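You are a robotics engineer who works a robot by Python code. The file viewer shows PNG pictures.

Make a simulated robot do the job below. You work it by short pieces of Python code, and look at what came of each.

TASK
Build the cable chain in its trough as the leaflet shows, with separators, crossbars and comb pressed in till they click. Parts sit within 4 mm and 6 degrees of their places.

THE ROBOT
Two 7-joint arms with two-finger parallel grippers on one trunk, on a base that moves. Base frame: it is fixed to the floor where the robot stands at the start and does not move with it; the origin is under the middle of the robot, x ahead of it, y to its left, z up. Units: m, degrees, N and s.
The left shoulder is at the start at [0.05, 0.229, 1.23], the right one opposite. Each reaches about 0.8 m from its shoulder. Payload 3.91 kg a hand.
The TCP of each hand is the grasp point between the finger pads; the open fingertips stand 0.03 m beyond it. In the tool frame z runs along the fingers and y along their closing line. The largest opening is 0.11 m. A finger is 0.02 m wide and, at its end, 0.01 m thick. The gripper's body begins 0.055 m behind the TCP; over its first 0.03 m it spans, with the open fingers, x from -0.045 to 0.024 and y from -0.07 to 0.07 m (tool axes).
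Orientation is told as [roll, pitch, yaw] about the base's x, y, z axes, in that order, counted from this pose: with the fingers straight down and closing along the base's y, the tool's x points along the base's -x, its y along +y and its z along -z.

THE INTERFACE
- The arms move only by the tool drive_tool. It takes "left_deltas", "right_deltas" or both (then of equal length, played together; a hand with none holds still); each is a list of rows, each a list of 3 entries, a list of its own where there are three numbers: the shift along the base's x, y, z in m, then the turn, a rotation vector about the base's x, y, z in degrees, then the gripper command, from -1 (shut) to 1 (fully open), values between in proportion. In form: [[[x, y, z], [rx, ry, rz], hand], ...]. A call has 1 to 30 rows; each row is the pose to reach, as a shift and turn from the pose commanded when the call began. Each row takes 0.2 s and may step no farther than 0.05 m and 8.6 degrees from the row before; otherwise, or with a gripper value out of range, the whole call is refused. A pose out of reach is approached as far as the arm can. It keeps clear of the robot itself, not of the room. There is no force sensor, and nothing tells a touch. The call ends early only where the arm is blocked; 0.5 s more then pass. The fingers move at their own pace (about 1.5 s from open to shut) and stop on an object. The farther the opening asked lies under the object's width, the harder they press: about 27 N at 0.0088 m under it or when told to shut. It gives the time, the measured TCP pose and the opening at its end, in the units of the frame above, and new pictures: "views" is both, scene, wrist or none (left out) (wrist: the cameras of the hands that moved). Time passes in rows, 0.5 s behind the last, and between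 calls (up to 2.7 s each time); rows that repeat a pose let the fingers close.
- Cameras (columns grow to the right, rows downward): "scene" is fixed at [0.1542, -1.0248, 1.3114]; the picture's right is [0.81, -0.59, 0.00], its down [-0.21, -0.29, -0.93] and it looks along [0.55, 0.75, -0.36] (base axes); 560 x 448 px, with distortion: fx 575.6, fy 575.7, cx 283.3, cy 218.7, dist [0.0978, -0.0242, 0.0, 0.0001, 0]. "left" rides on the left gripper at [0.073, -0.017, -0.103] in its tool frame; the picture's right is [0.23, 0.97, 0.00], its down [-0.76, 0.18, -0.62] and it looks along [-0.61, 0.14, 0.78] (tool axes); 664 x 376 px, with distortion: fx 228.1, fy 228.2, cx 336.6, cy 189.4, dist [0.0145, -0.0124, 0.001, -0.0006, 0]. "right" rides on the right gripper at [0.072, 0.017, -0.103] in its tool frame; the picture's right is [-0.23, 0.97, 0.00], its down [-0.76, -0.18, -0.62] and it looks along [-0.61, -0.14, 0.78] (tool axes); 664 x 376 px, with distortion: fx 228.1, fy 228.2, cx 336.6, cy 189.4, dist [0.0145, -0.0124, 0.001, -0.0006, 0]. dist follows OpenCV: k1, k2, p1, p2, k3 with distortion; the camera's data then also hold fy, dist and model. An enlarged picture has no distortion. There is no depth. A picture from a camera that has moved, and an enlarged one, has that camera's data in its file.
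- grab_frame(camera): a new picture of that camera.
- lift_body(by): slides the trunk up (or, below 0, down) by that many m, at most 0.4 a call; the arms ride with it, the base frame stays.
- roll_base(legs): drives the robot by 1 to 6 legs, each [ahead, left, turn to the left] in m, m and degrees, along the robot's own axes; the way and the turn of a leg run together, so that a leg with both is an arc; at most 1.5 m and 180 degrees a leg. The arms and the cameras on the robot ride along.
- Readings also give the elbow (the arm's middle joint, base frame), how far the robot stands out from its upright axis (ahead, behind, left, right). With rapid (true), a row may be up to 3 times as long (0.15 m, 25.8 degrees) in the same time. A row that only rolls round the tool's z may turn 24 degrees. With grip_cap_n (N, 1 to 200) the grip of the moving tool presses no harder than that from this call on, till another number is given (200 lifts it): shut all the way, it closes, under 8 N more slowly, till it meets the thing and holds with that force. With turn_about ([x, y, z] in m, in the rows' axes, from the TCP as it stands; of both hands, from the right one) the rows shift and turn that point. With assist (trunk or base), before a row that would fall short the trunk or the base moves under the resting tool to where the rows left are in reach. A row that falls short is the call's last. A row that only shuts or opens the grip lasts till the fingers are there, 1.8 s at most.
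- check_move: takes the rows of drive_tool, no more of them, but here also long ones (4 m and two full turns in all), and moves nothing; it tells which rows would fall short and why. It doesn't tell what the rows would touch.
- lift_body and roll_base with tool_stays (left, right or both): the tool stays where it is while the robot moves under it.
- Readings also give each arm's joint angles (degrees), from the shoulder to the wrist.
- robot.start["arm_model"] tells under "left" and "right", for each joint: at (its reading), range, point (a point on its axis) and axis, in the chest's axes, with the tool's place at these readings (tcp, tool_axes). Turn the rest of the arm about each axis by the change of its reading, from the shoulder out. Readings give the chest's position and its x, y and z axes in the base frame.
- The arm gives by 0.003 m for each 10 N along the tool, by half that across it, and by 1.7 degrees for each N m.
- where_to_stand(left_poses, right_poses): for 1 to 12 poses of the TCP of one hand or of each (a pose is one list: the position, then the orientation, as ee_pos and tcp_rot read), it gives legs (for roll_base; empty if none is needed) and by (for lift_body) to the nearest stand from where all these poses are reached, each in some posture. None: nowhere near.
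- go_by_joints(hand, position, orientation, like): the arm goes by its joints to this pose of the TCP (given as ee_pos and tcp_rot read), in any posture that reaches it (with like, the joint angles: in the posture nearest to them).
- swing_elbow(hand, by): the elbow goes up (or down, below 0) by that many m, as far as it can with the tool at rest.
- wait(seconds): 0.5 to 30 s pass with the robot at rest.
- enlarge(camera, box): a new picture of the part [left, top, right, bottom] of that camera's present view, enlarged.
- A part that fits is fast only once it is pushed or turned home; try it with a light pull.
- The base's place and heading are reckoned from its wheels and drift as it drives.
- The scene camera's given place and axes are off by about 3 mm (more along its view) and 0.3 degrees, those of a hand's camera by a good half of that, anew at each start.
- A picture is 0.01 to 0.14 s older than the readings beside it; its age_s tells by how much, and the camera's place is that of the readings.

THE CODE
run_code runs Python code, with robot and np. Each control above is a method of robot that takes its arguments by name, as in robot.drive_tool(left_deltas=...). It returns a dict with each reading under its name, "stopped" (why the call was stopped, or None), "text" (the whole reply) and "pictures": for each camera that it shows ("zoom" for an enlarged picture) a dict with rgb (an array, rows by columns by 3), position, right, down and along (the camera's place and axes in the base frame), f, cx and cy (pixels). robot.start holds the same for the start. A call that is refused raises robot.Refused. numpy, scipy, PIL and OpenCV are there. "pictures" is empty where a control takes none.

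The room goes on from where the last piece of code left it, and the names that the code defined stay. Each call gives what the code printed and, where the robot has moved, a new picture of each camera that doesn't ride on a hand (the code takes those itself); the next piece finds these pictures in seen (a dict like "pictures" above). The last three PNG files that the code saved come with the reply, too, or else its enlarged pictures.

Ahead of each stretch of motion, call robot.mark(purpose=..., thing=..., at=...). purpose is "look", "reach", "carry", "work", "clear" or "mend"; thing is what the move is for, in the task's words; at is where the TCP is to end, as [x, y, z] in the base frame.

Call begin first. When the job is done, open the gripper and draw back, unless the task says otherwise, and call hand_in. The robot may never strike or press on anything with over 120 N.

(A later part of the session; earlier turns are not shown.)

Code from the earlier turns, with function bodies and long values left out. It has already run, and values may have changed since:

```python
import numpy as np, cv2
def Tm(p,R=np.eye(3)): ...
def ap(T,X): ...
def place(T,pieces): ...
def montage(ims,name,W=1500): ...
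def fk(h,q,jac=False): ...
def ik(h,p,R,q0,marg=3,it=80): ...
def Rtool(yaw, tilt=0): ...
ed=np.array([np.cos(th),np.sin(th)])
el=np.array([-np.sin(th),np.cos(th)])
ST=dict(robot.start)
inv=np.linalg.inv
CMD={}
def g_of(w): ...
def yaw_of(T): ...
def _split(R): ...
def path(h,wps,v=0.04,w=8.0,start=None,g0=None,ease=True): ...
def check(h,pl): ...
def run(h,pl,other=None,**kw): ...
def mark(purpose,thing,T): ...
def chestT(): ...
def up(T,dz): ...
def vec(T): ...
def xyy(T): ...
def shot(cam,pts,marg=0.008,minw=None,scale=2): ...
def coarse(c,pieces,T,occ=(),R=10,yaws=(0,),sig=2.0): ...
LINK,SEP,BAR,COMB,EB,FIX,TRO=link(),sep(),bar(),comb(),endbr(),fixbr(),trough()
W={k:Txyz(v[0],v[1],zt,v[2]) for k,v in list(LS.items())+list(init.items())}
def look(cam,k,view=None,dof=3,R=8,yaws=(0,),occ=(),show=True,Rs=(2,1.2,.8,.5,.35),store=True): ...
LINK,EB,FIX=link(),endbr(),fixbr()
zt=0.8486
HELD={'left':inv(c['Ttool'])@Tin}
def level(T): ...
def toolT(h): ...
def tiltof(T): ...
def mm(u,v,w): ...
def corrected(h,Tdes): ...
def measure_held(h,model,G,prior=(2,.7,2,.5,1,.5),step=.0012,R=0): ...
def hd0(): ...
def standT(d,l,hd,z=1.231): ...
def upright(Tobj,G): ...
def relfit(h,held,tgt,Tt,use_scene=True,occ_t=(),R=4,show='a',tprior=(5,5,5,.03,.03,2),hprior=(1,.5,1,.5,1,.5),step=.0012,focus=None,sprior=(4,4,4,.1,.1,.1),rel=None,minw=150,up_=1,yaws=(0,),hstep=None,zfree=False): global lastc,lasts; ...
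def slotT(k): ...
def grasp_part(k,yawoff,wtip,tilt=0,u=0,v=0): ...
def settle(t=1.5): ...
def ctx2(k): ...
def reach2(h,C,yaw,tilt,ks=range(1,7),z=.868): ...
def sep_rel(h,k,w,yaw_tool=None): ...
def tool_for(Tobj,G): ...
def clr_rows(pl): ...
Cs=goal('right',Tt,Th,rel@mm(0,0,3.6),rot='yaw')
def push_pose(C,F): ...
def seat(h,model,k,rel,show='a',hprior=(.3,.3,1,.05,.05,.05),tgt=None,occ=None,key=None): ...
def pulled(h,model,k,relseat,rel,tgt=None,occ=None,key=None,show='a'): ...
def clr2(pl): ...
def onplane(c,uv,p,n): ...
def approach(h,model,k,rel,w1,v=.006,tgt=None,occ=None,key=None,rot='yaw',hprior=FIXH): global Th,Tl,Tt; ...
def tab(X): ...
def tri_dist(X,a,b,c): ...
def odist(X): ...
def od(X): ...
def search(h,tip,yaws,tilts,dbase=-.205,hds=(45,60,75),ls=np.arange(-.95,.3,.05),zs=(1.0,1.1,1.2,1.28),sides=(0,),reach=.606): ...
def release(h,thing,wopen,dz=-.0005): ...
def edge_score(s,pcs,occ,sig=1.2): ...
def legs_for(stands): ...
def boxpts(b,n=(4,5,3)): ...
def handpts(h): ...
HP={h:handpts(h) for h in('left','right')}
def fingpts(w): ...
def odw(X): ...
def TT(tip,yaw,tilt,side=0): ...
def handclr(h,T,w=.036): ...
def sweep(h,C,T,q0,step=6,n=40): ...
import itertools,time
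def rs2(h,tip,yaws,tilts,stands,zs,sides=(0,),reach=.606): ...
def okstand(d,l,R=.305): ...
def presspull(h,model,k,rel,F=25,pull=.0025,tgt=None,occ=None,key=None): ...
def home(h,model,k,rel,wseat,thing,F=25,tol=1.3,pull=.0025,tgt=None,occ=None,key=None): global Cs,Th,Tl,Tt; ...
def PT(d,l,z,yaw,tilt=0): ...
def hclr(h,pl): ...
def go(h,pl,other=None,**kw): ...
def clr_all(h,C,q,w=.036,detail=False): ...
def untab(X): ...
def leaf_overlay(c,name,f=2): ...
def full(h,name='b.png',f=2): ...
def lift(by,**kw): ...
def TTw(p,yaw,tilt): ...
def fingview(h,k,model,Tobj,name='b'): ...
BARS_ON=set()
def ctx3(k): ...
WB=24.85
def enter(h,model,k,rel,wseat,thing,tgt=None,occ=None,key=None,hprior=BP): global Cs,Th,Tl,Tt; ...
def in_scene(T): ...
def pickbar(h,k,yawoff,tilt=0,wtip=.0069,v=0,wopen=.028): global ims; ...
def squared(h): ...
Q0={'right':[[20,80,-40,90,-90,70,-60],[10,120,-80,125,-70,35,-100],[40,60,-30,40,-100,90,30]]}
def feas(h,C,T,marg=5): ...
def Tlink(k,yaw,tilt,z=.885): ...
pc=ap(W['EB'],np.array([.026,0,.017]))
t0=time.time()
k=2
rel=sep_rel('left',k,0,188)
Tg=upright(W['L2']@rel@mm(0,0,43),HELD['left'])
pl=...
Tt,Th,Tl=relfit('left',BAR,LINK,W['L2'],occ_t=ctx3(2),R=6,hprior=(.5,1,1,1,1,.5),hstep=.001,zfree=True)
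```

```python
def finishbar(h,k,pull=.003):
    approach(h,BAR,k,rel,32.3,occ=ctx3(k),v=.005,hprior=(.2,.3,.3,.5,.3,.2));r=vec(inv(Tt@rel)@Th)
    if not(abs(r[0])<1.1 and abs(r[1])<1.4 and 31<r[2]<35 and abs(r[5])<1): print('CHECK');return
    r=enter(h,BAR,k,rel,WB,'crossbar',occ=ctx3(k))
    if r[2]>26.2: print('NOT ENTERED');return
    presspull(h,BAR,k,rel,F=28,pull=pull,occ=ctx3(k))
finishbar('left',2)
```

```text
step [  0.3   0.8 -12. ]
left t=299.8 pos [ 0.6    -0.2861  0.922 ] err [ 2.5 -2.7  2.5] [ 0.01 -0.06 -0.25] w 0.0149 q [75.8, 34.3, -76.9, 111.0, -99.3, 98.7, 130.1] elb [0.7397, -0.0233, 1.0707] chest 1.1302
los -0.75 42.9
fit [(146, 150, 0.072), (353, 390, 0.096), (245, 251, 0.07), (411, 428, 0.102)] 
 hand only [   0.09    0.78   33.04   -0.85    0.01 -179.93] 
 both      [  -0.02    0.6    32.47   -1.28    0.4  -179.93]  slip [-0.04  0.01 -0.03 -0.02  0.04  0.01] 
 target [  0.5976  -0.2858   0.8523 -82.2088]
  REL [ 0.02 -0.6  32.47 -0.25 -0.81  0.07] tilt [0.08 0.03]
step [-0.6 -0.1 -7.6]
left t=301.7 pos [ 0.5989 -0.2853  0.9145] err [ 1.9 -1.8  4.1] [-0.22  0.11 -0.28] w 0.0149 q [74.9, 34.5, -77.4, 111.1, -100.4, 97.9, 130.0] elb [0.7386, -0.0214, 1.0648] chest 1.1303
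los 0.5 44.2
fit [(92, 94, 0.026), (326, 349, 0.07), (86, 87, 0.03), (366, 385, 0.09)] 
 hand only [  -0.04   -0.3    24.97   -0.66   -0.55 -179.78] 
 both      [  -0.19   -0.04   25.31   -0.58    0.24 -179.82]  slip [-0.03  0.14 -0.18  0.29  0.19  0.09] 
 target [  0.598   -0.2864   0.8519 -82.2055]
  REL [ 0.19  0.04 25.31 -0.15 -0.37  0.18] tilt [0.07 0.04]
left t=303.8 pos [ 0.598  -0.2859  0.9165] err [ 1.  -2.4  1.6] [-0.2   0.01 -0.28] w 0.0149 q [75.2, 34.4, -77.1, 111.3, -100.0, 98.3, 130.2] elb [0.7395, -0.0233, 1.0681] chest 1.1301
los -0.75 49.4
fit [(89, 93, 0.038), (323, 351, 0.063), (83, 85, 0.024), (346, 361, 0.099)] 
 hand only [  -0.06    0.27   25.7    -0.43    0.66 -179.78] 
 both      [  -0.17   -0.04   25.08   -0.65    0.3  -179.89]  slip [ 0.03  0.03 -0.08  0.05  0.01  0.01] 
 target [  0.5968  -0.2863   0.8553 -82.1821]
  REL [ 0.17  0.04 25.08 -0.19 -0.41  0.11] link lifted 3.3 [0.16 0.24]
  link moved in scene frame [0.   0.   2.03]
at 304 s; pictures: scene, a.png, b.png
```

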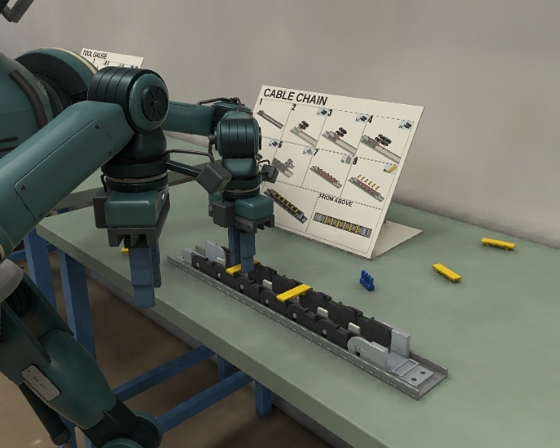

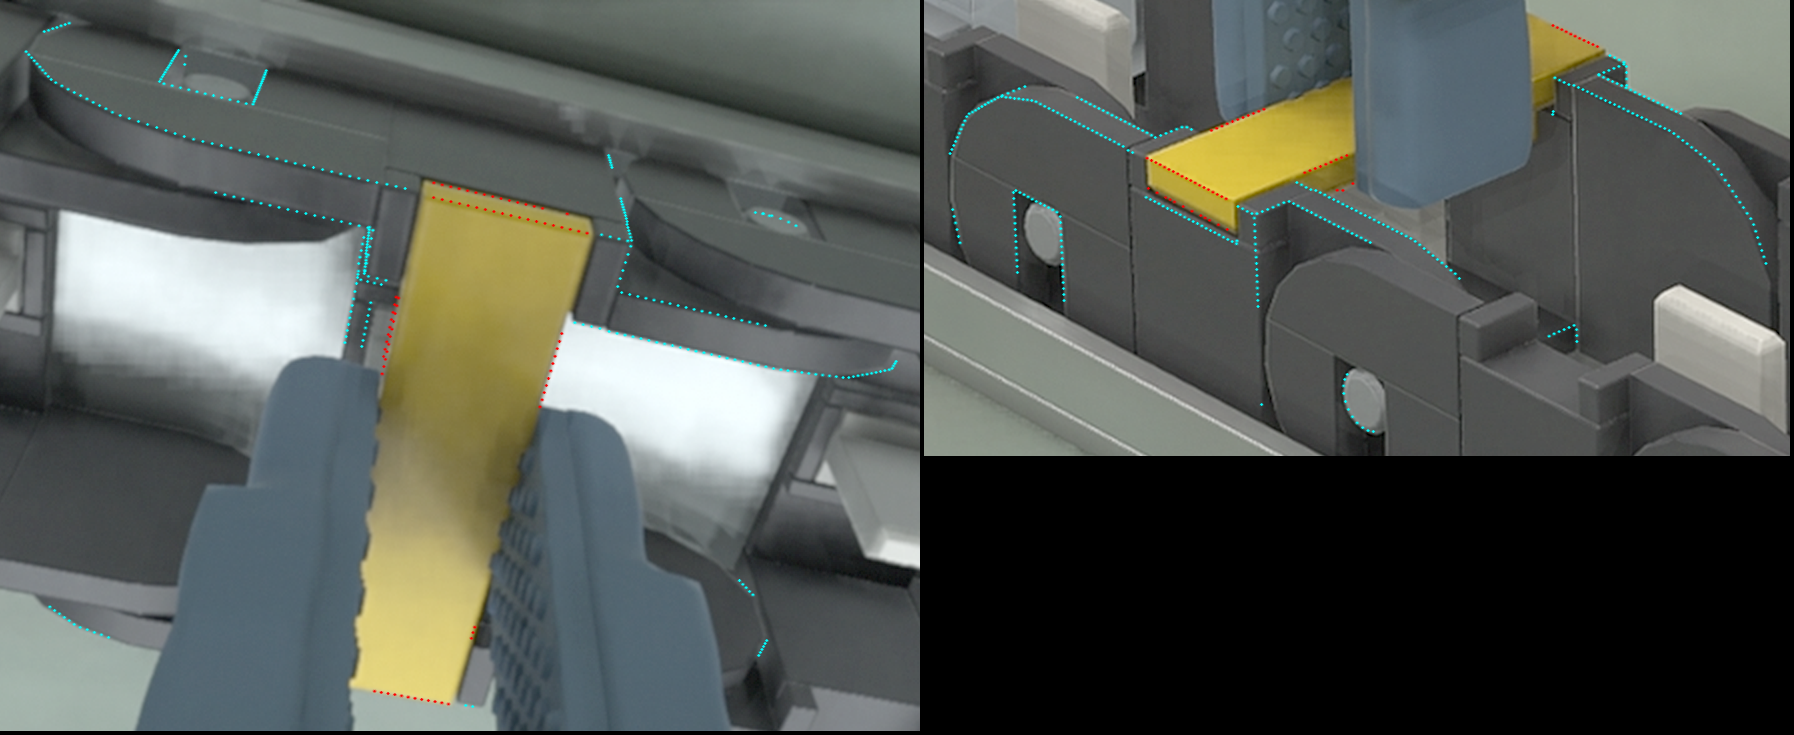

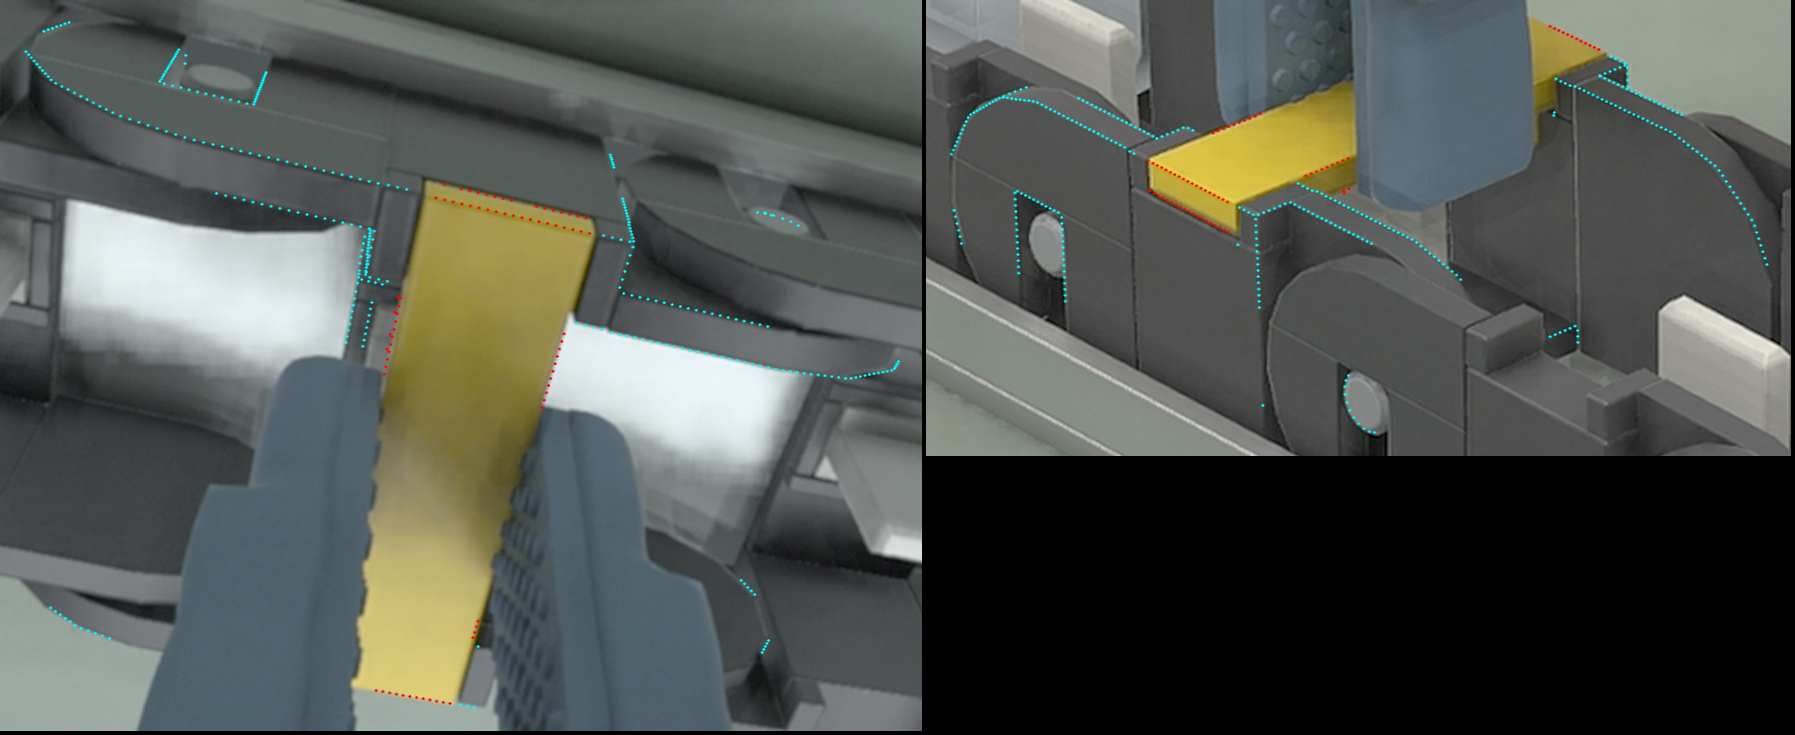

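```python
BARS_ON.add(2)
def bar_grasp(k,yaw,tilt,slow,D):
    """slanted width grasp: lowest finger corner at slow (toward the wrist's side) and D under the bar's top"""
    R=Rtool(yaw,tilt);lean=-R[:,2].copy();lean[2]=0;lean/=np.linalg.norm(lean);ax=W[k][:3,1].copy();ax[2]=0;ax*=np.sign(ax@lean);th=np.radians(abs(tilt))
    tip=W[k][:3,3]+ax*(slow-.01*np.cos(th))+[0,0,.0109-D+.01*np.sin(th)];return Tm(tip-R[:,2]*.03,R)
Cn=chestT()
for y,tl in((141,-42),(144,-42),(146,-40),(146,-45),(149,-38),(149,-45)):
    T=bar_grasp('b6',y+hd0(),tl,-.006,.0075);F=sweep('left',Cn,T,[100,90,-100,60,-60,60,-30],8,16);F=F[F[:,8]>.03]
    out=[]
    for ez in(1.04,1.08,1.12):
        f=F[np.abs(F[:,9]-ez).argmin()];p_,R_,Ps=fk('left',f[:7]);Ps=tab(ap(Cn,Ps));t=np.linspace(0,1,41);D=odist(Ps[3]+np.outer(t,Ps[5]-Ps[3]))[0];out.append('ez %.2f: %.3f@%.2f'%(f[9],D.min(),t[D.argmin()]))
    print(y,tl,[float(x) for x in handclr('left',T)],out)
```

```text
141 -42 [0.024, 0.033, 0.047] ['ez 1.11: 0.057@0.88', 'ez 1.11: 0.057@0.88', 'ez 1.12: 0.056@0.88']
144 -42 [0.02, 0.035, 0.047] ['ez 1.11: 0.050@0.88', 'ez 1.11: 0.050@0.88', 'ez 1.12: 0.050@0.88']
146 -40 [0.018, 0.031, 0.05] ['ez 1.11: 0.044@0.85', 'ez 1.11: 0.044@0.85', 'ez 1.12: 0.044@0.85']
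146 -45 [0.015, 0.043, 0.042] ['ez 1.10: 0.049@0.90', 'ez 1.10: 0.049@0.90', 'ez 1.12: 0.048@0.90']
149 -38 [0.015, 0.028, 0.053] ['ez 1.12: 0.037@0.85', 'ez 1.12: 0.037@0.85', 'ez 1.12: 0.036@0.85']
149 -45 [0.01, 0.046, 0.042] ['ez 1.10: 0.042@0.90', 'ez 1.10: 0.042@0.90', 'ez 1.12: 0.041@0.90']
at 304 s; pictures: none, as the robot has not moved
```

```python
def shiftT(T,dd,dl_,dz): T=T.copy();T[:2,3]+=ed*dd+el*dl_;T[2,3]+=dz;return T
Yb,TLb=143+hd0(),-43
Tb6=bar_grasp('b6',Yb,TLb,-.006,.0075);Hv=shiftT(Tb6,-.006,.016,.022)
Cd=up(Cs,-.0005)
pl=path('left',[dict(T=up(Cd,.025),v=.015),dict(T=PT(.21,-.22,.965,165,-3),g=g_of(.04)),dict(T=PT(.30,-.03,.965,148,-12)),dict(T=PT(.43,.075,.95,143,-33)),dict(T=shiftT(Tb6,-.035,.08,.04)),dict(T=Hv,v=.025)],start=Cd,g0=g_of(.028))
print(len(pl),check('left',pl));print([float(min(handclr('left',T)[:2])) for T,g in pl]);print([round(float(odist(tab(ap(T,fingpts(.04))))[0].min()),3) for T,g in pl])
def sim_arm(h,pl,q=None):
    C=chestT();Ci=inv(C);q=np.array(ST[h+'_joint angles'] if q is None else q,float);out=[]
    for T,g in pl:
        q,e=ik(h,ap(Ci,T[:3,3]),Ci[:3,:3]@T[:3,:3],q);out.append(round(float(clr_all(h,C,q)[0]),3))
    return out
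print(sim_arm('left',pl))
```

```text
25 every row is in reach
[0.193, 0.2, 0.197, 0.182, 0.163, 0.145, 0.127, 0.111, 0.098, 0.087, 0.075, 0.063, 0.05, 0.041, 0.045, 0.053, 0.061, 0.049, 0.045, 0.043, 0.053, 0.052, 0.037, 0.023, 0.016]
[0.224, 0.227, 0.222, 0.202, 0.18, 0.159, 0.139, 0.12, 0.103, 0.086, 0.069, 0.051, 0.036, 0.04, 0.025, 0.042, 0.059, 0.068, 0.069, 0.082, 0.09, 0.081, 0.071, 0.062, 0.055]
[0.077, 0.08, 0.077, 0.068, 0.061, 0.061, 0.08, 0.116, 0.148, 0.16, 0.148, 0.133, 0.119, 0.11, 0.109, 0.112, 0.113, 0.101, 0.083, 0.068, 0.058, 0.049, 0.037, 0.023, 0.016]
at 304 s; pictures: scene
```

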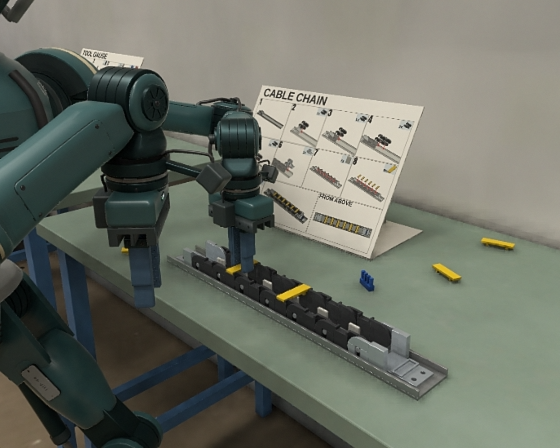

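```python
pl=path('left',[dict(T=up(Cd,.025),v=.015),dict(T=PT(.21,-.22,.965,165,-3),g=g_of(.04)),dict(T=PT(.29,-.015,.965,148,-12)),dict(T=PT(.43,.085,.95,143,-33)),dict(T=shiftT(Tb6,-.035,.08,.04)),dict(T=Hv,v=.025)],start=Cd,g0=g_of(.028))
release('left','crossbar',.028)
mark('reach','crossbar',Tb6);go('left',pl);settle(1.2)
ims=[];T,c=look('left','b6',R=6,yaws=(-3,0,3),dof=4);montage(ims,'a');P14=full('left')
print('bar in tool',vec(inv(toolT('left'))@W['b6'])[:3],clr_all('left',chestT(),ST['left_joint angles'],detail=True))
```

```text
left t=304.7 pos [ 0.5987 -0.2851  0.9146] err [ 1.7 -1.6  3.2] [-0.2   0.01 -0.28] w 0.0279 q [74.9, 34.7, -77.3, 111.4, -100.4, 98.0, 129.9] elb [0.7407, -0.0217, 1.0659] chest 1.1302
left t=310.2 pos [1.0287 0.0795 0.9039] err [ 1.8 -1.8  1.1] [-0.08  0.16  0.  ] w 0.0399 q [89.6, 97.1, -105.5, 83.0, -92.7, 31.4, 6.8] elb [0.6638, 0.2811, 1.1276] chest 1.1292
b6 [   1.0396    0.0593    0.8472 -106.6439] moved [-0.5 -0.8 -1.4] [0. 0. 0.] [(228, 233, 0.062)]
bar in tool [-23.7952   9.9452  56.111 ] {'hand_leaf': 0.035, 'hand_wall': 0.04, 'hand_tab': 0.069, 'arm_leaf': 0.016, 'arm_wall': 0.107, 'arm_tab': 0.117, 'fing': 0.033}
at 311 s; pictures: scene, a.png, b.png
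```

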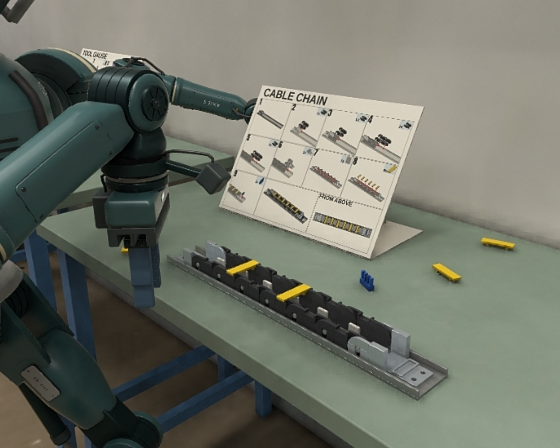

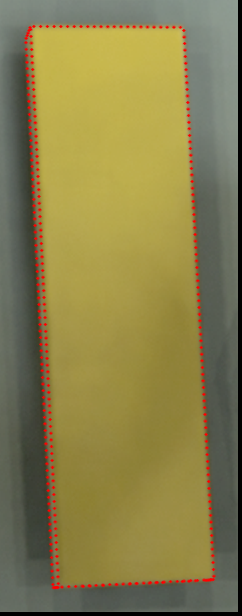

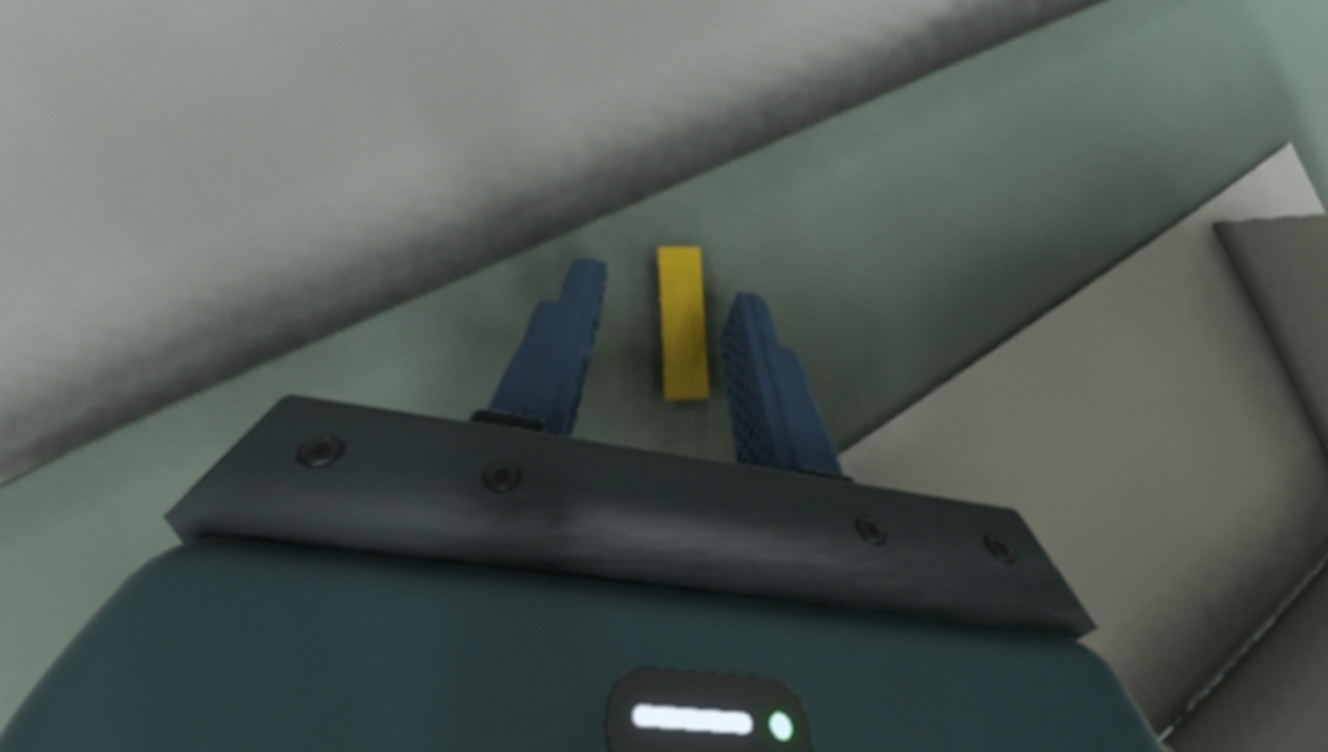

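```python
W['b6'][2,3]=zt-.0007
Tb6=bar_grasp('b6',Yb,TLb,-.006,.0075);yp=np.r_[ed*np.cos(np.radians(53))+el*np.sin(np.radians(53)),0];Tb6[:3,3]-=yp*.002
Cc=corrected('left',Tb6);want=inv(Tb6)@level(W['b6'])
mid=shiftT(Cc,-.001,.002,.012)
mark('reach','crossbar',Cc);go('left',path('left',[dict(T=mid,v=.01),dict(T=Cc,g=g_of(.036),v=.006)]));settle(.5)
ims=[];T,c=look('left','b6',R=3,yaws=(0,),dof=4,store=False);G=inv(toolT('left'))@T;e=(toolT('left')[:3,:3]@(G[:3,3]-want[:3,3]))*1000;print('off',e,clr_all('left',chestT(),ST['left_joint angles'],detail=True))
if np.abs(e).max()<3 and abs(e[2])<1.3:
    run('left',[(Cc,-1)])
    Tl=toolT('left');c=shot('left',place(Tl@G,BAR),.012);T=coarse(c,BAR,c['Ttool']@G,c['occ'],6,yaws=np.arange(-15,3,1.5))
    ims.append(measure_held('left',BAR,inv(c['Ttool'])@T,R=0,step=.001,prior=(2,2,1,2,2,3)));Th=toolT('left')@HELD['left'];print(xyy(Th),tiltof(Th),(xyy(Th)[3]-yaw_of(CMD['left']))%180)
montage(ims,'a');P14=full('left')
```

```text
left t=313.1 pos [1.0367 0.0637 0.8801] err [ 2.4 -2.9  1.7] [-0.29 -0.07 -0.03] w 0.0358 q [86.9, 93.0, -107.9, 80.1, -92.5, 26.5, 9.2] elb [0.6754, 0.2671, 1.1237] chest 1.1292
b6 [   1.0409    0.0589    0.8481 -106.6975] moved [ 1.3 -0.3  0.2] [ 0.    0.   -0.05] [(286, 286, 0.088)]
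off [ 0.2145  0.7063 -0.0032] {'hand_leaf': 0.021, 'hand_wall': 0.035, 'hand_tab': 0.045, 'arm_leaf': 0.013, 'arm_wall': 0.102, 'arm_tab': 0.093, 'fing': 0.027}
left t=314.3 pos [1.0368 0.0635 0.8802] err [ 2.5 -3.1  1.8] [-0.29 -0.07 -0.03] w 0.0147 q [86.9, 93.0, -107.8, 80.1, -92.6, 26.5, 9.2] elb [0.6799, 0.2679, 1.1232] chest 1.1292
held [ 0.16  0.26 -0.31 -0.95 -0.28 -0.38] [(43, 43, 0.022)]
[   1.0392    0.0598    0.8479 -119.0784] [-0.94 -0.29] 90.30013582497081
at 314 s; pictures: scene, a.png, b.png
```

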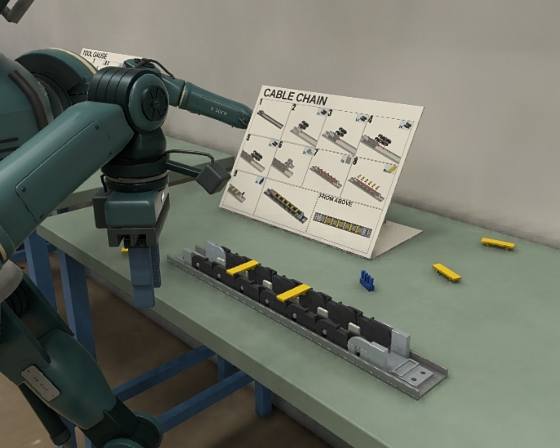

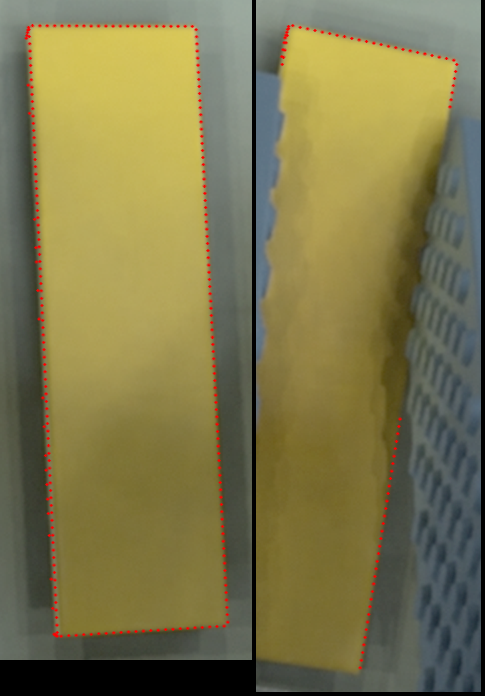

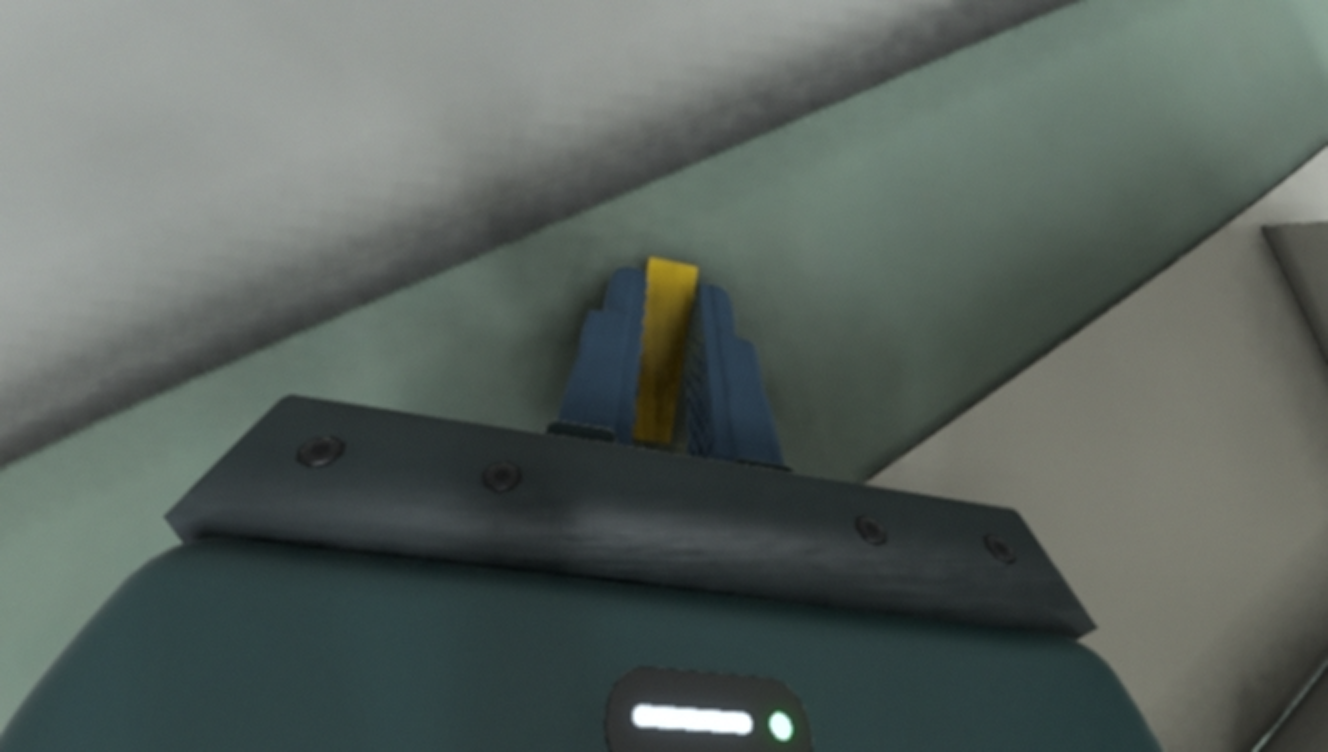

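```python
H=HELD['left'].copy();Tl=toolT('left');HELD['left']=inv(Tl)@level(Tl@H);squared('left')
k=1;W['L1'][2,3]=.8515
rel=sep_rel('left',k,0,7.5)
Tg=upright(W['L1']@rel@mm(0,0,44),HELD['left']);C0=CMD['left'];print(Tg[:3,3],yaw_of(Tg)%360,_split(Tg[:3,:3]))
pl=path('left',[dict(T=shiftT(C0,-.004,.014,.02),v=.014),dict(T=shiftT(C0,-.035,.085,.045),v=.03),dict(T=PT(.43,.075,.945,112,-43)),dict(T=PT(.275,-.01,.955,72,-43)),dict(T=PT(.17,-.19,.96,30,-43)),dict(T=up(Tg,.014),v=.025),dict(T=Tg,v=.02)])
print(len(pl),check('left',pl));print([float(min(handclr('left',T)[:2])) for T,g in pl]);print([round(float(odist(tab(ap(T@HELD['left'],np.vstack(BAR))))[0].min()),3) for T,g in pl]);print(sim_arm('left',pl))
print([(round(float(tab(T[:3,3])[0,1]),3),round(float(ap(T@HELD['left'],np.zeros(3))[2]-zt),3)) for T,g in pl])
```

```text
[ 0.5939 -0.2259  0.9279] 7.709921976383612 (np.float64(7.709921976383612), array([ 0.    , 43.1757,  0.    ]))
26 every row is in reach
[0.02, 0.018, 0.024, 0.045, 0.058, 0.051, 0.057, 0.068, 0.078, 0.087, 0.082, 0.082, 0.066, 0.063, 0.059, 0.073, 0.09, 0.105, 0.114, 0.122, 0.13, 0.139, 0.147, 0.152, 0.15, 0.145]
[0.064, 0.07, 0.083, 0.104, 0.113, 0.114, 0.119, 0.11, 0.088, 0.067, 0.048, 0.035, 0.048, 0.071, 0.083, 0.1, 0.119, 0.135, 0.153, 0.167, 0.18, 0.193, 0.204, 0.21, 0.21, 0.206]
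[0.013, 0.018, 0.024, 0.045, 0.059, 0.075, 0.098, 0.119, 0.137, 0.147, 0.146, 0.138, 0.127, 0.115, 0.105, 0.098, 0.1, 0.105, 0.114, 0.12, 0.114, 0.104, 0.088, 0.082, 0.081, 0.079]
[(-0.068, 0.005), (-0.059, 0.016), (-0.039, 0.026), (-0.009, 0.035), (0.016, 0.043), (0.036, 0.05), (0.053, 0.056), (0.065, 0.06), (0.073, 0.063), (0.075, 0.066), (0.065, 0.068), (0.046, 0.07), (0.023, 0.072), (-0.002, 0.073), (-0.028, 0.075), (-0.06, 0.076), (-0.094, 0.077), (-0.13, 0.078), (-0.165, 0.079), (-0.195, 0.079), (-0.225, 0.078), (-0.254, 0.076), (-0.28, 0.072), (-0.297, 0.066), (-0.302, 0.058), (-0.302, 0.047)]
at 314 s; pictures: scene
```

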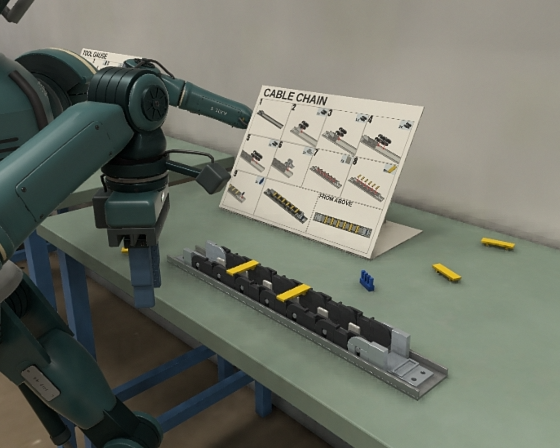

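```python
mark('carry','crossbar',up(Tg,-.019))
go('left',pl);settle(1.3)
Tt,Th,Tl=relfit('left',BAR,LINK,W['L1'],occ_t=ctx3(1),R=6,hprior=(.5,1,1,1.5,1,.5),hstep=.001,zfree=True);print(vec(inv(Tt@rel)@Th).round(2))
print(clr_all('left',chestT(),ST['left_joint angles'],detail=True))
```

```text
left t=320.0 pos [ 0.5968 -0.228   0.9301] err [ 2.9 -2.1  2.2] [-0.02  0.12 -0.11] w 0.0147 q [94.8, 54.2, -108.8, 107.4, -46.6, 66.8, -87.5] elb [0.7573, 0.0774, 1.1446] chest 1.1346
los 0.5 33.5
fit [(45, 45, 0.032), (91, 98, 0.068), (197, 203, 0.094), (359, 373, 0.078)] 
 hand only [  1.55  -0.64  44.86   0.17  -1.24 179.72] 
 both      [  1.72  -0.54  45.09   0.65  -0.44 179.79]  slip [ 0.03  0.   -0.37 -0.53 -0.46  0.25] 
 target [  0.5894  -0.2269   0.8515 -81.8941]
[-1.72  0.54 45.09 -0.28 -0.42 -0.2 ]
{'hand_leaf': 0.16, 'hand_wall': 0.417, 'hand_tab': 0.093, 'arm_leaf': 0.082, 'arm_wall': 0.28, 'arm_tab': 0.141, 'fing': 0.21}
at 321 s; pictures: scene, a.png
```

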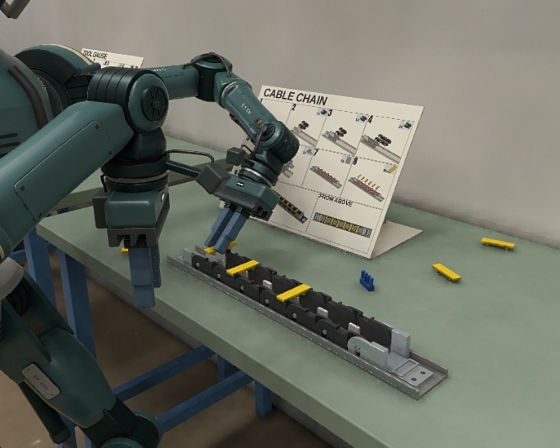

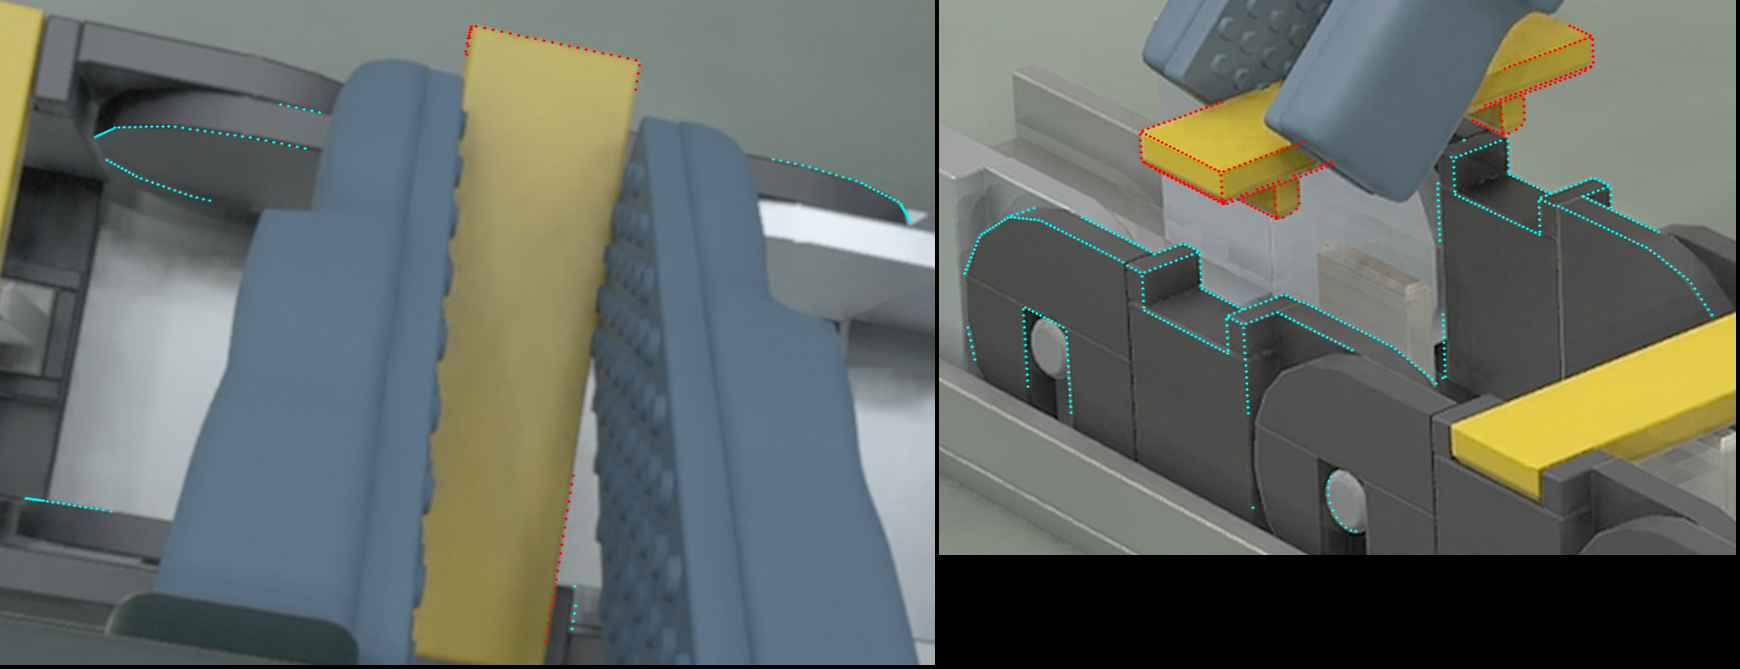

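```python
finishbar('left',1)
```

```text
step [  0.3   1.8 -12.8]
left t=322.4 pos [ 0.5955 -0.2264  0.9175] err [ 1.3 -2.3  2.3] [-0.    0.02 -0.31] w 0.0147 q [93.4, 54.2, -109.2, 107.1, -47.5, 65.9, -88.4] elb [0.7588, 0.078, 1.1405] chest 1.1346
los 0.25 40.1
fit [(64, 64, 0.047), (165, 170, 0.084), (266, 276, 0.105), (427, 437, 0.079)] 
 hand only [  0.27  -0.46  33.36   0.81  -0.92 179.79] 
 both      [  0.23  -0.42  33.52   0.53  -0.53 179.76]  slip [ 0.03  0.04 -0.04  0.01  0.19 -0.04] 
 target [  0.5895  -0.2259   0.8517 -81.9192]
  REL [-0.23  0.42 33.52 -0.34 -0.34 -0.24] tilt [ 0.1  -0.02]
step [ 0.4  0.3 -8.7]
left t=324.2 pos [ 0.5967 -0.2263  0.9103] err [ 2.1 -2.5  5.3] [-0.02  0.12 -0.05] w 0.0147 q [92.3, 54.1, -109.3, 106.6, -47.9, 65.1, -88.9] elb [0.758, 0.0785, 1.1389] chest 1.1347
los 1.0 39.1
fit [(35, 35, 0.01), (189, 200, 0.066), (88, 91, 0.059), (367, 376, 0.08)] 
 hand only [  -0.22   -0.25   24.47   -0.6     0.15 -179.68] 
 both      [  -0.01    0.08   25.36   -0.11    0.32 -179.69]  slip [-0.21 -0.31  0.88 -0.09  0.33 -0.08] 
 target [  0.5902  -0.2272   0.8513 -82.1185]
  REL [ 0.01 -0.08 25.36 -0.21 -0.07  0.31] tilt [ 0.1  -0.01]
left t=325.8 pos [ 0.5966 -0.2265  0.9114] err [ 2.  -2.7  1.9] [-0.02  0.12 -0.05] w 0.0147 q [95.2, 53.8, -111.8, 107.0, -46.1, 64.6, -89.2] elb [0.757, 0.0756, 1.1402] chest 1.1305
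los 0.25 35.1
fit [(35, 35, 0.018), (192, 200, 0.073), (90, 92, 0.051), (341, 350, 0.079)] 
 hand only [  -0.04   -0.17   24.9    -0.06    0.64 -179.75] 
 both      [   0.     -0.01   25.1    -0.44    0.28 -179.61]  slip [-0.19 -0.31  0.85  0.02  0.01 -0.03] 
 target [  0.5892  -0.2272   0.8531 -82.1452]
  REL [-0.    0.01 25.1  -0.18 -0.28  0.39] link lifted 1.8 [0.18 0.01]
  link moved in scene frame [0.  0.  0.5]
at 326 s; pictures: scene, a.png, b.png
```

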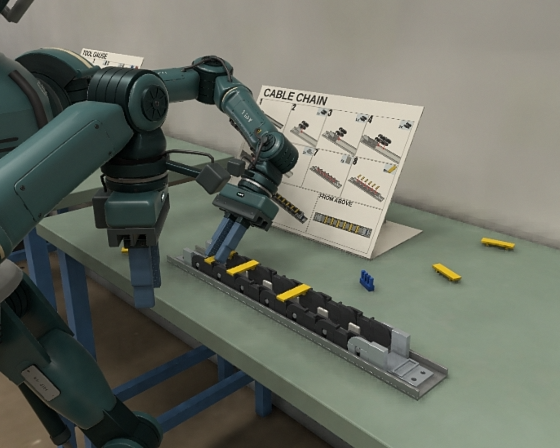

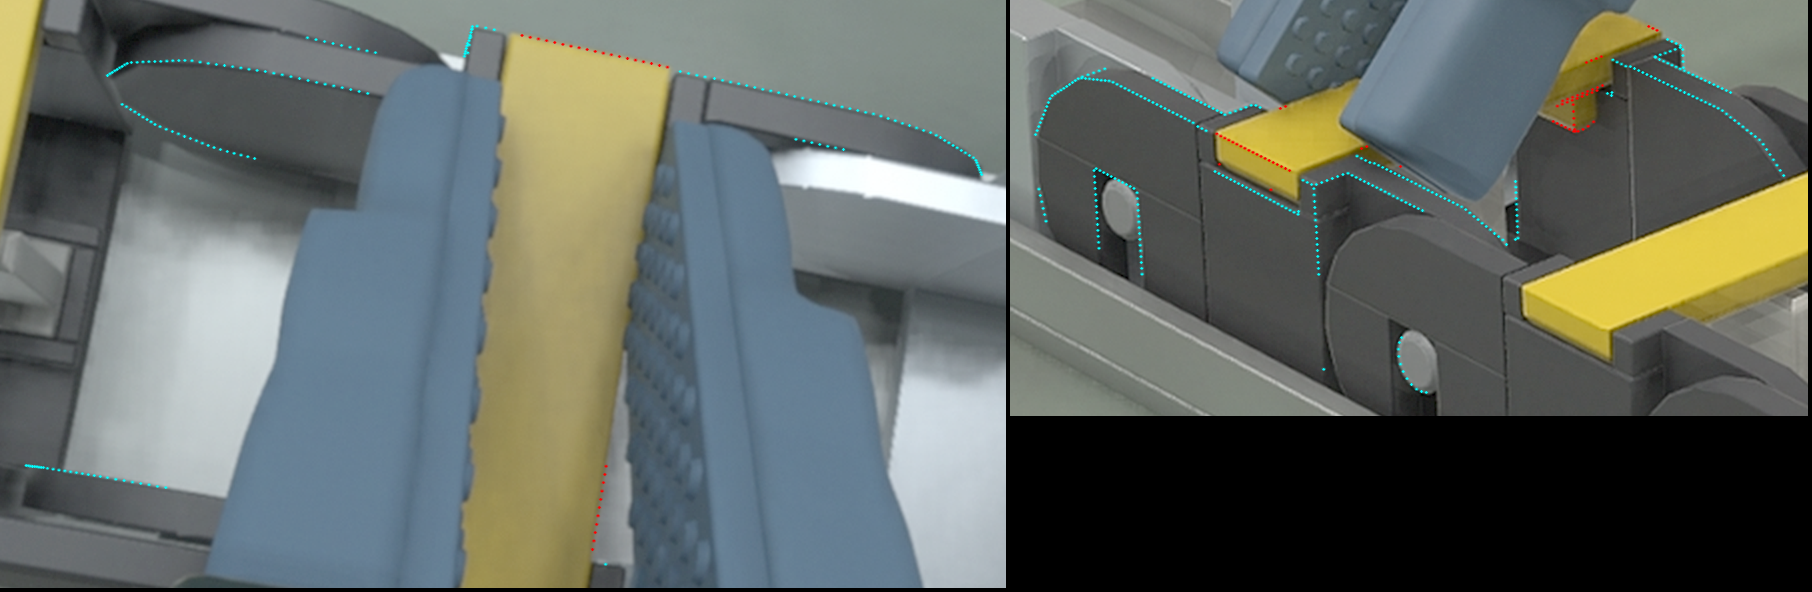

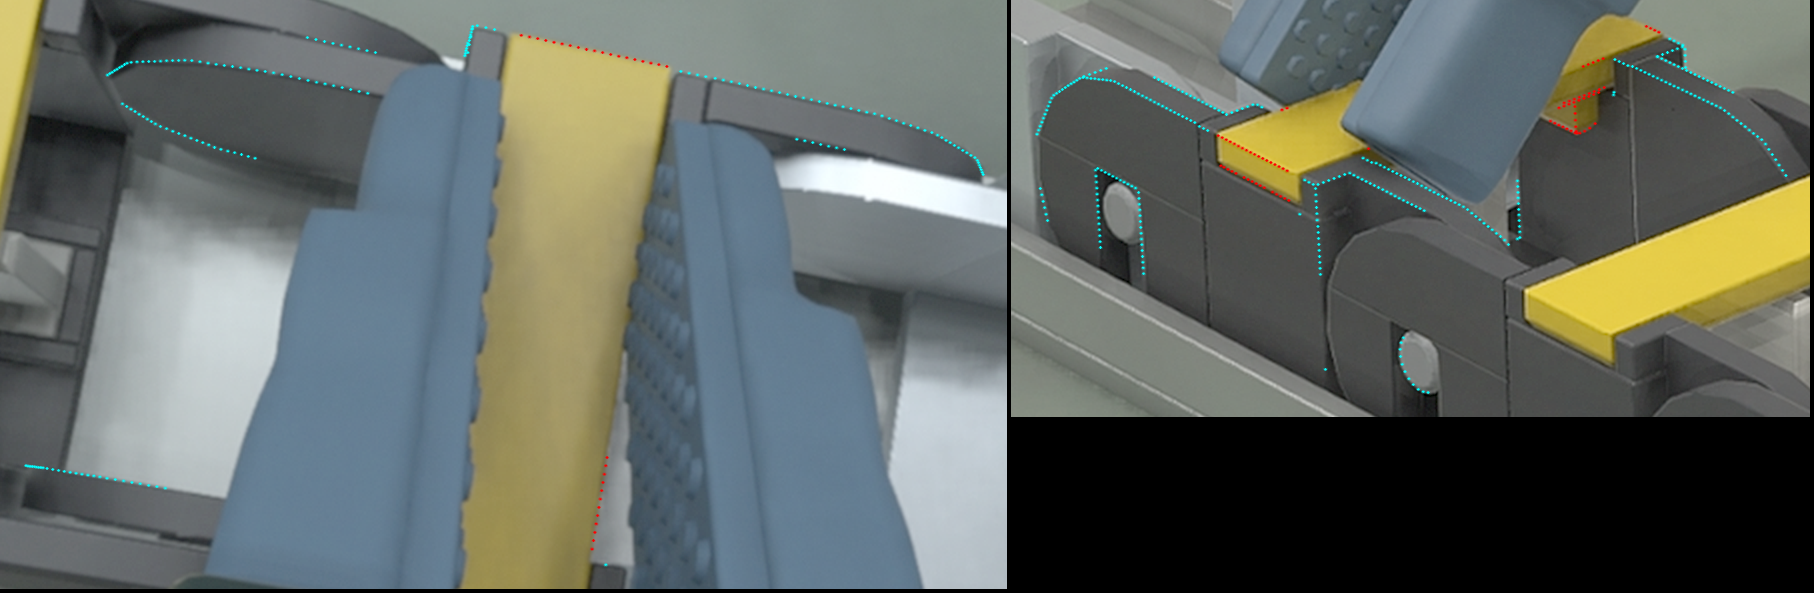

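```python
def morepull(h,model,k,dz=.0013,tgt=None,occ=None,key=None):
    r0=inv(Tt)@Th;a0=pulled(h,model,k,r0,rel,show=None,tgt=tgt,occ=occ,key=key);z0=in_scene(a0[0])
    Cu=up(CMD[h],dz);run(h,[(Cu,-1)]*2)
    a1=pulled(h,model,k,r0,rel,show='b',tgt=tgt,occ=occ,key=key);print('link moved in scene frame',((in_scene(a1[0])-z0)[2,3]*1000).round(2))
morepull('left',BAR,1,occ=ctx3(1))
```

```text
los 0.25 38.0
fit [(35, 35, 0.017), (191, 200, 0.07), (96, 98, 0.048), (342, 351, 0.086)] 
 hand only [  -0.03   -0.19   24.87    0.01    0.55 -179.74] 
 both      [   0.01   -0.01   25.1    -0.43    0.23 -179.61]  slip [-0.19 -0.31  0.84  0.02  0.01 -0.03] 
 target [  0.5893  -0.2271   0.8531 -82.1436]
  REL [-0.01  0.01 25.1  -0.15 -0.27  0.39] link lifted 1.8 [0.22 0.02]
left t=326.3 pos [ 0.5969 -0.2267  0.9119] err [ 2.3 -2.9  1.1] [-0.12  0.31 -0.08] w 0.0147 q [95.3, 54.0, -111.8, 107.2, -46.1, 64.6, -89.2] elb [0.7596, 0.0771, 1.1387] chest 1.1307
los 0.5 40.1
fit [(36, 36, 0.015), (194, 200, 0.072), (98, 99, 0.055), (342, 349, 0.081)] 
 hand only [  -0.03   -0.23   24.66   -0.09    0.61 -179.63] 
 both      [   0.05   -0.02   25.08   -0.41    0.2  -179.56]  slip [-0.21 -0.31  0.85  0.02  0.01 -0.01] 
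 target [  0.5902  -0.2264   0.8546 -82.0477]
  REL [-0.05  0.02 25.08 -0.13 -0.26  0.44] link lifted 3.3 [ 0.16 -0.1 ]
link moved in scene frame 1.6
at 326 s; pictures: scene, b.png
```

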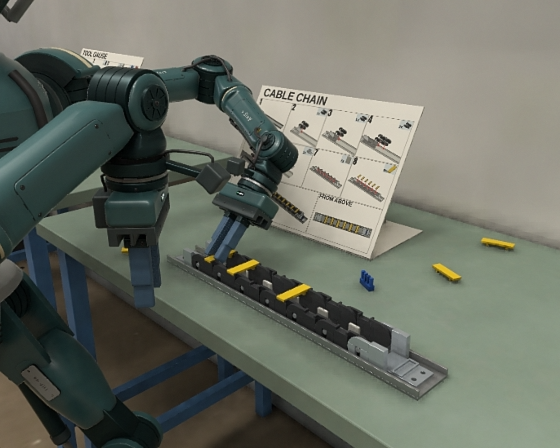

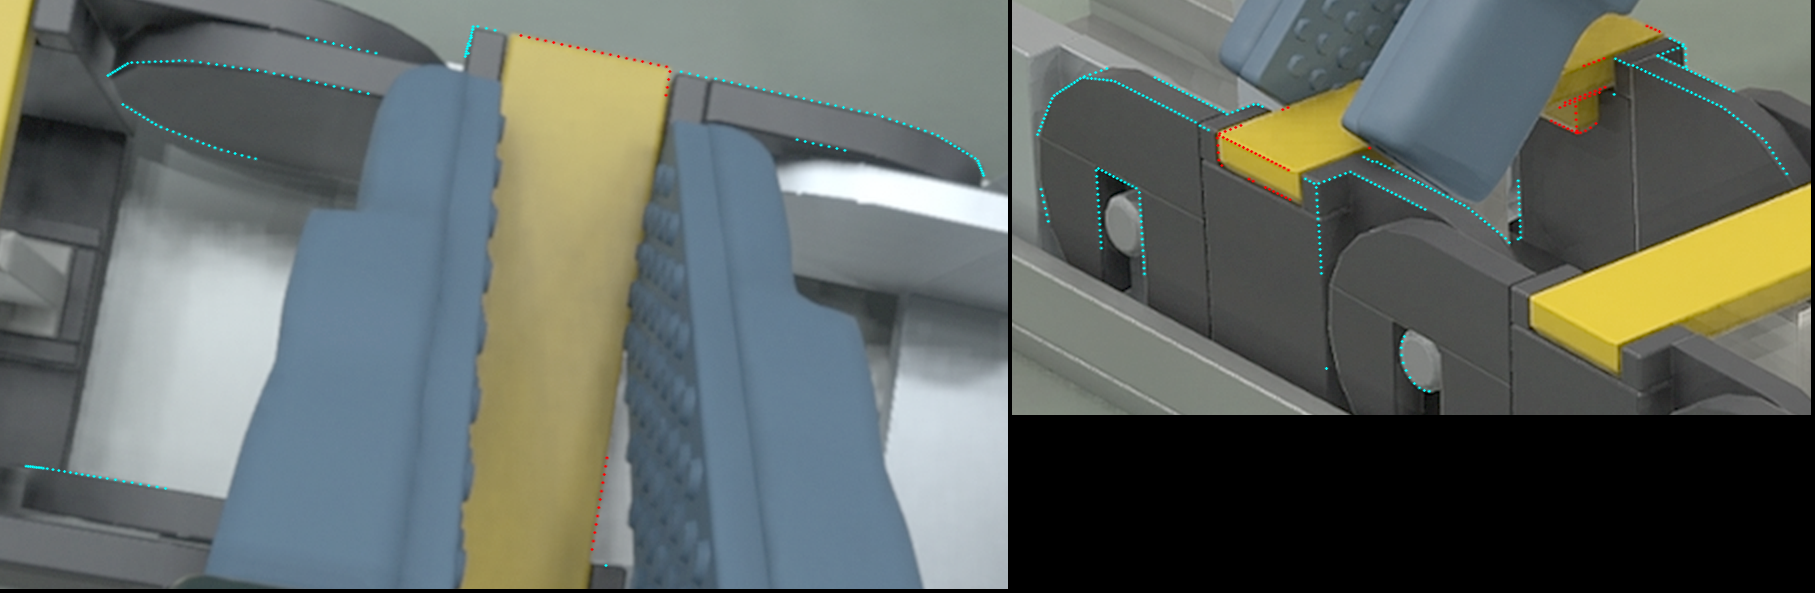

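```python
BARS_ON.add(1)
Y1=xyy(W['b1'])[3]-90;print(Y1%360,Y1-hd0())
Tb1=bar_grasp('b1',Y1,-43,.006,.0075);Hv=up(Tb1,.024)
Cd=up(Cs,.0)
pl=path('left',[dict(T=up(Cd,.028),v=.015),dict(T=PT(.115,-.21,.945,-18,-43),g=g_of(.036)),dict(T=Hv,v=.025)],start=Cd,g0=g_of(.028))
print(len(pl),check('left',pl+path('left',[dict(T=Tb1)],start=Hv)))
def low_over_chain(h,pl,w=.036):
    out=[]
    for T,g in pl:
        X=tab(ap(T,np.vstack([HP[h],fingpts(w)])));m=(np.abs(X[:,0]-.114)<.045)&(X[:,1]<-.17)&(X[:,1]>-.76);out.append(round(float(X[m,2].min()-.8875),3) if m.any() else None)
    return out
print(low_over_chain('left',pl+[(Tb1,0)]),sim_arm('left',pl+[(Tb1,0)]))
```

```text
334.8877237732129 -32.77183022816479
10 every row is in reach
[0.001, 0.015, 0.022, 0.026, 0.029, 0.027, 0.021, 0.03, 0.039, 0.03, 0.006] [0.081, 0.084, 0.085, 0.087, 0.092, 0.097, 0.101, 0.104, 0.103, 0.101, 0.093]
at 326 s; pictures: scene
```

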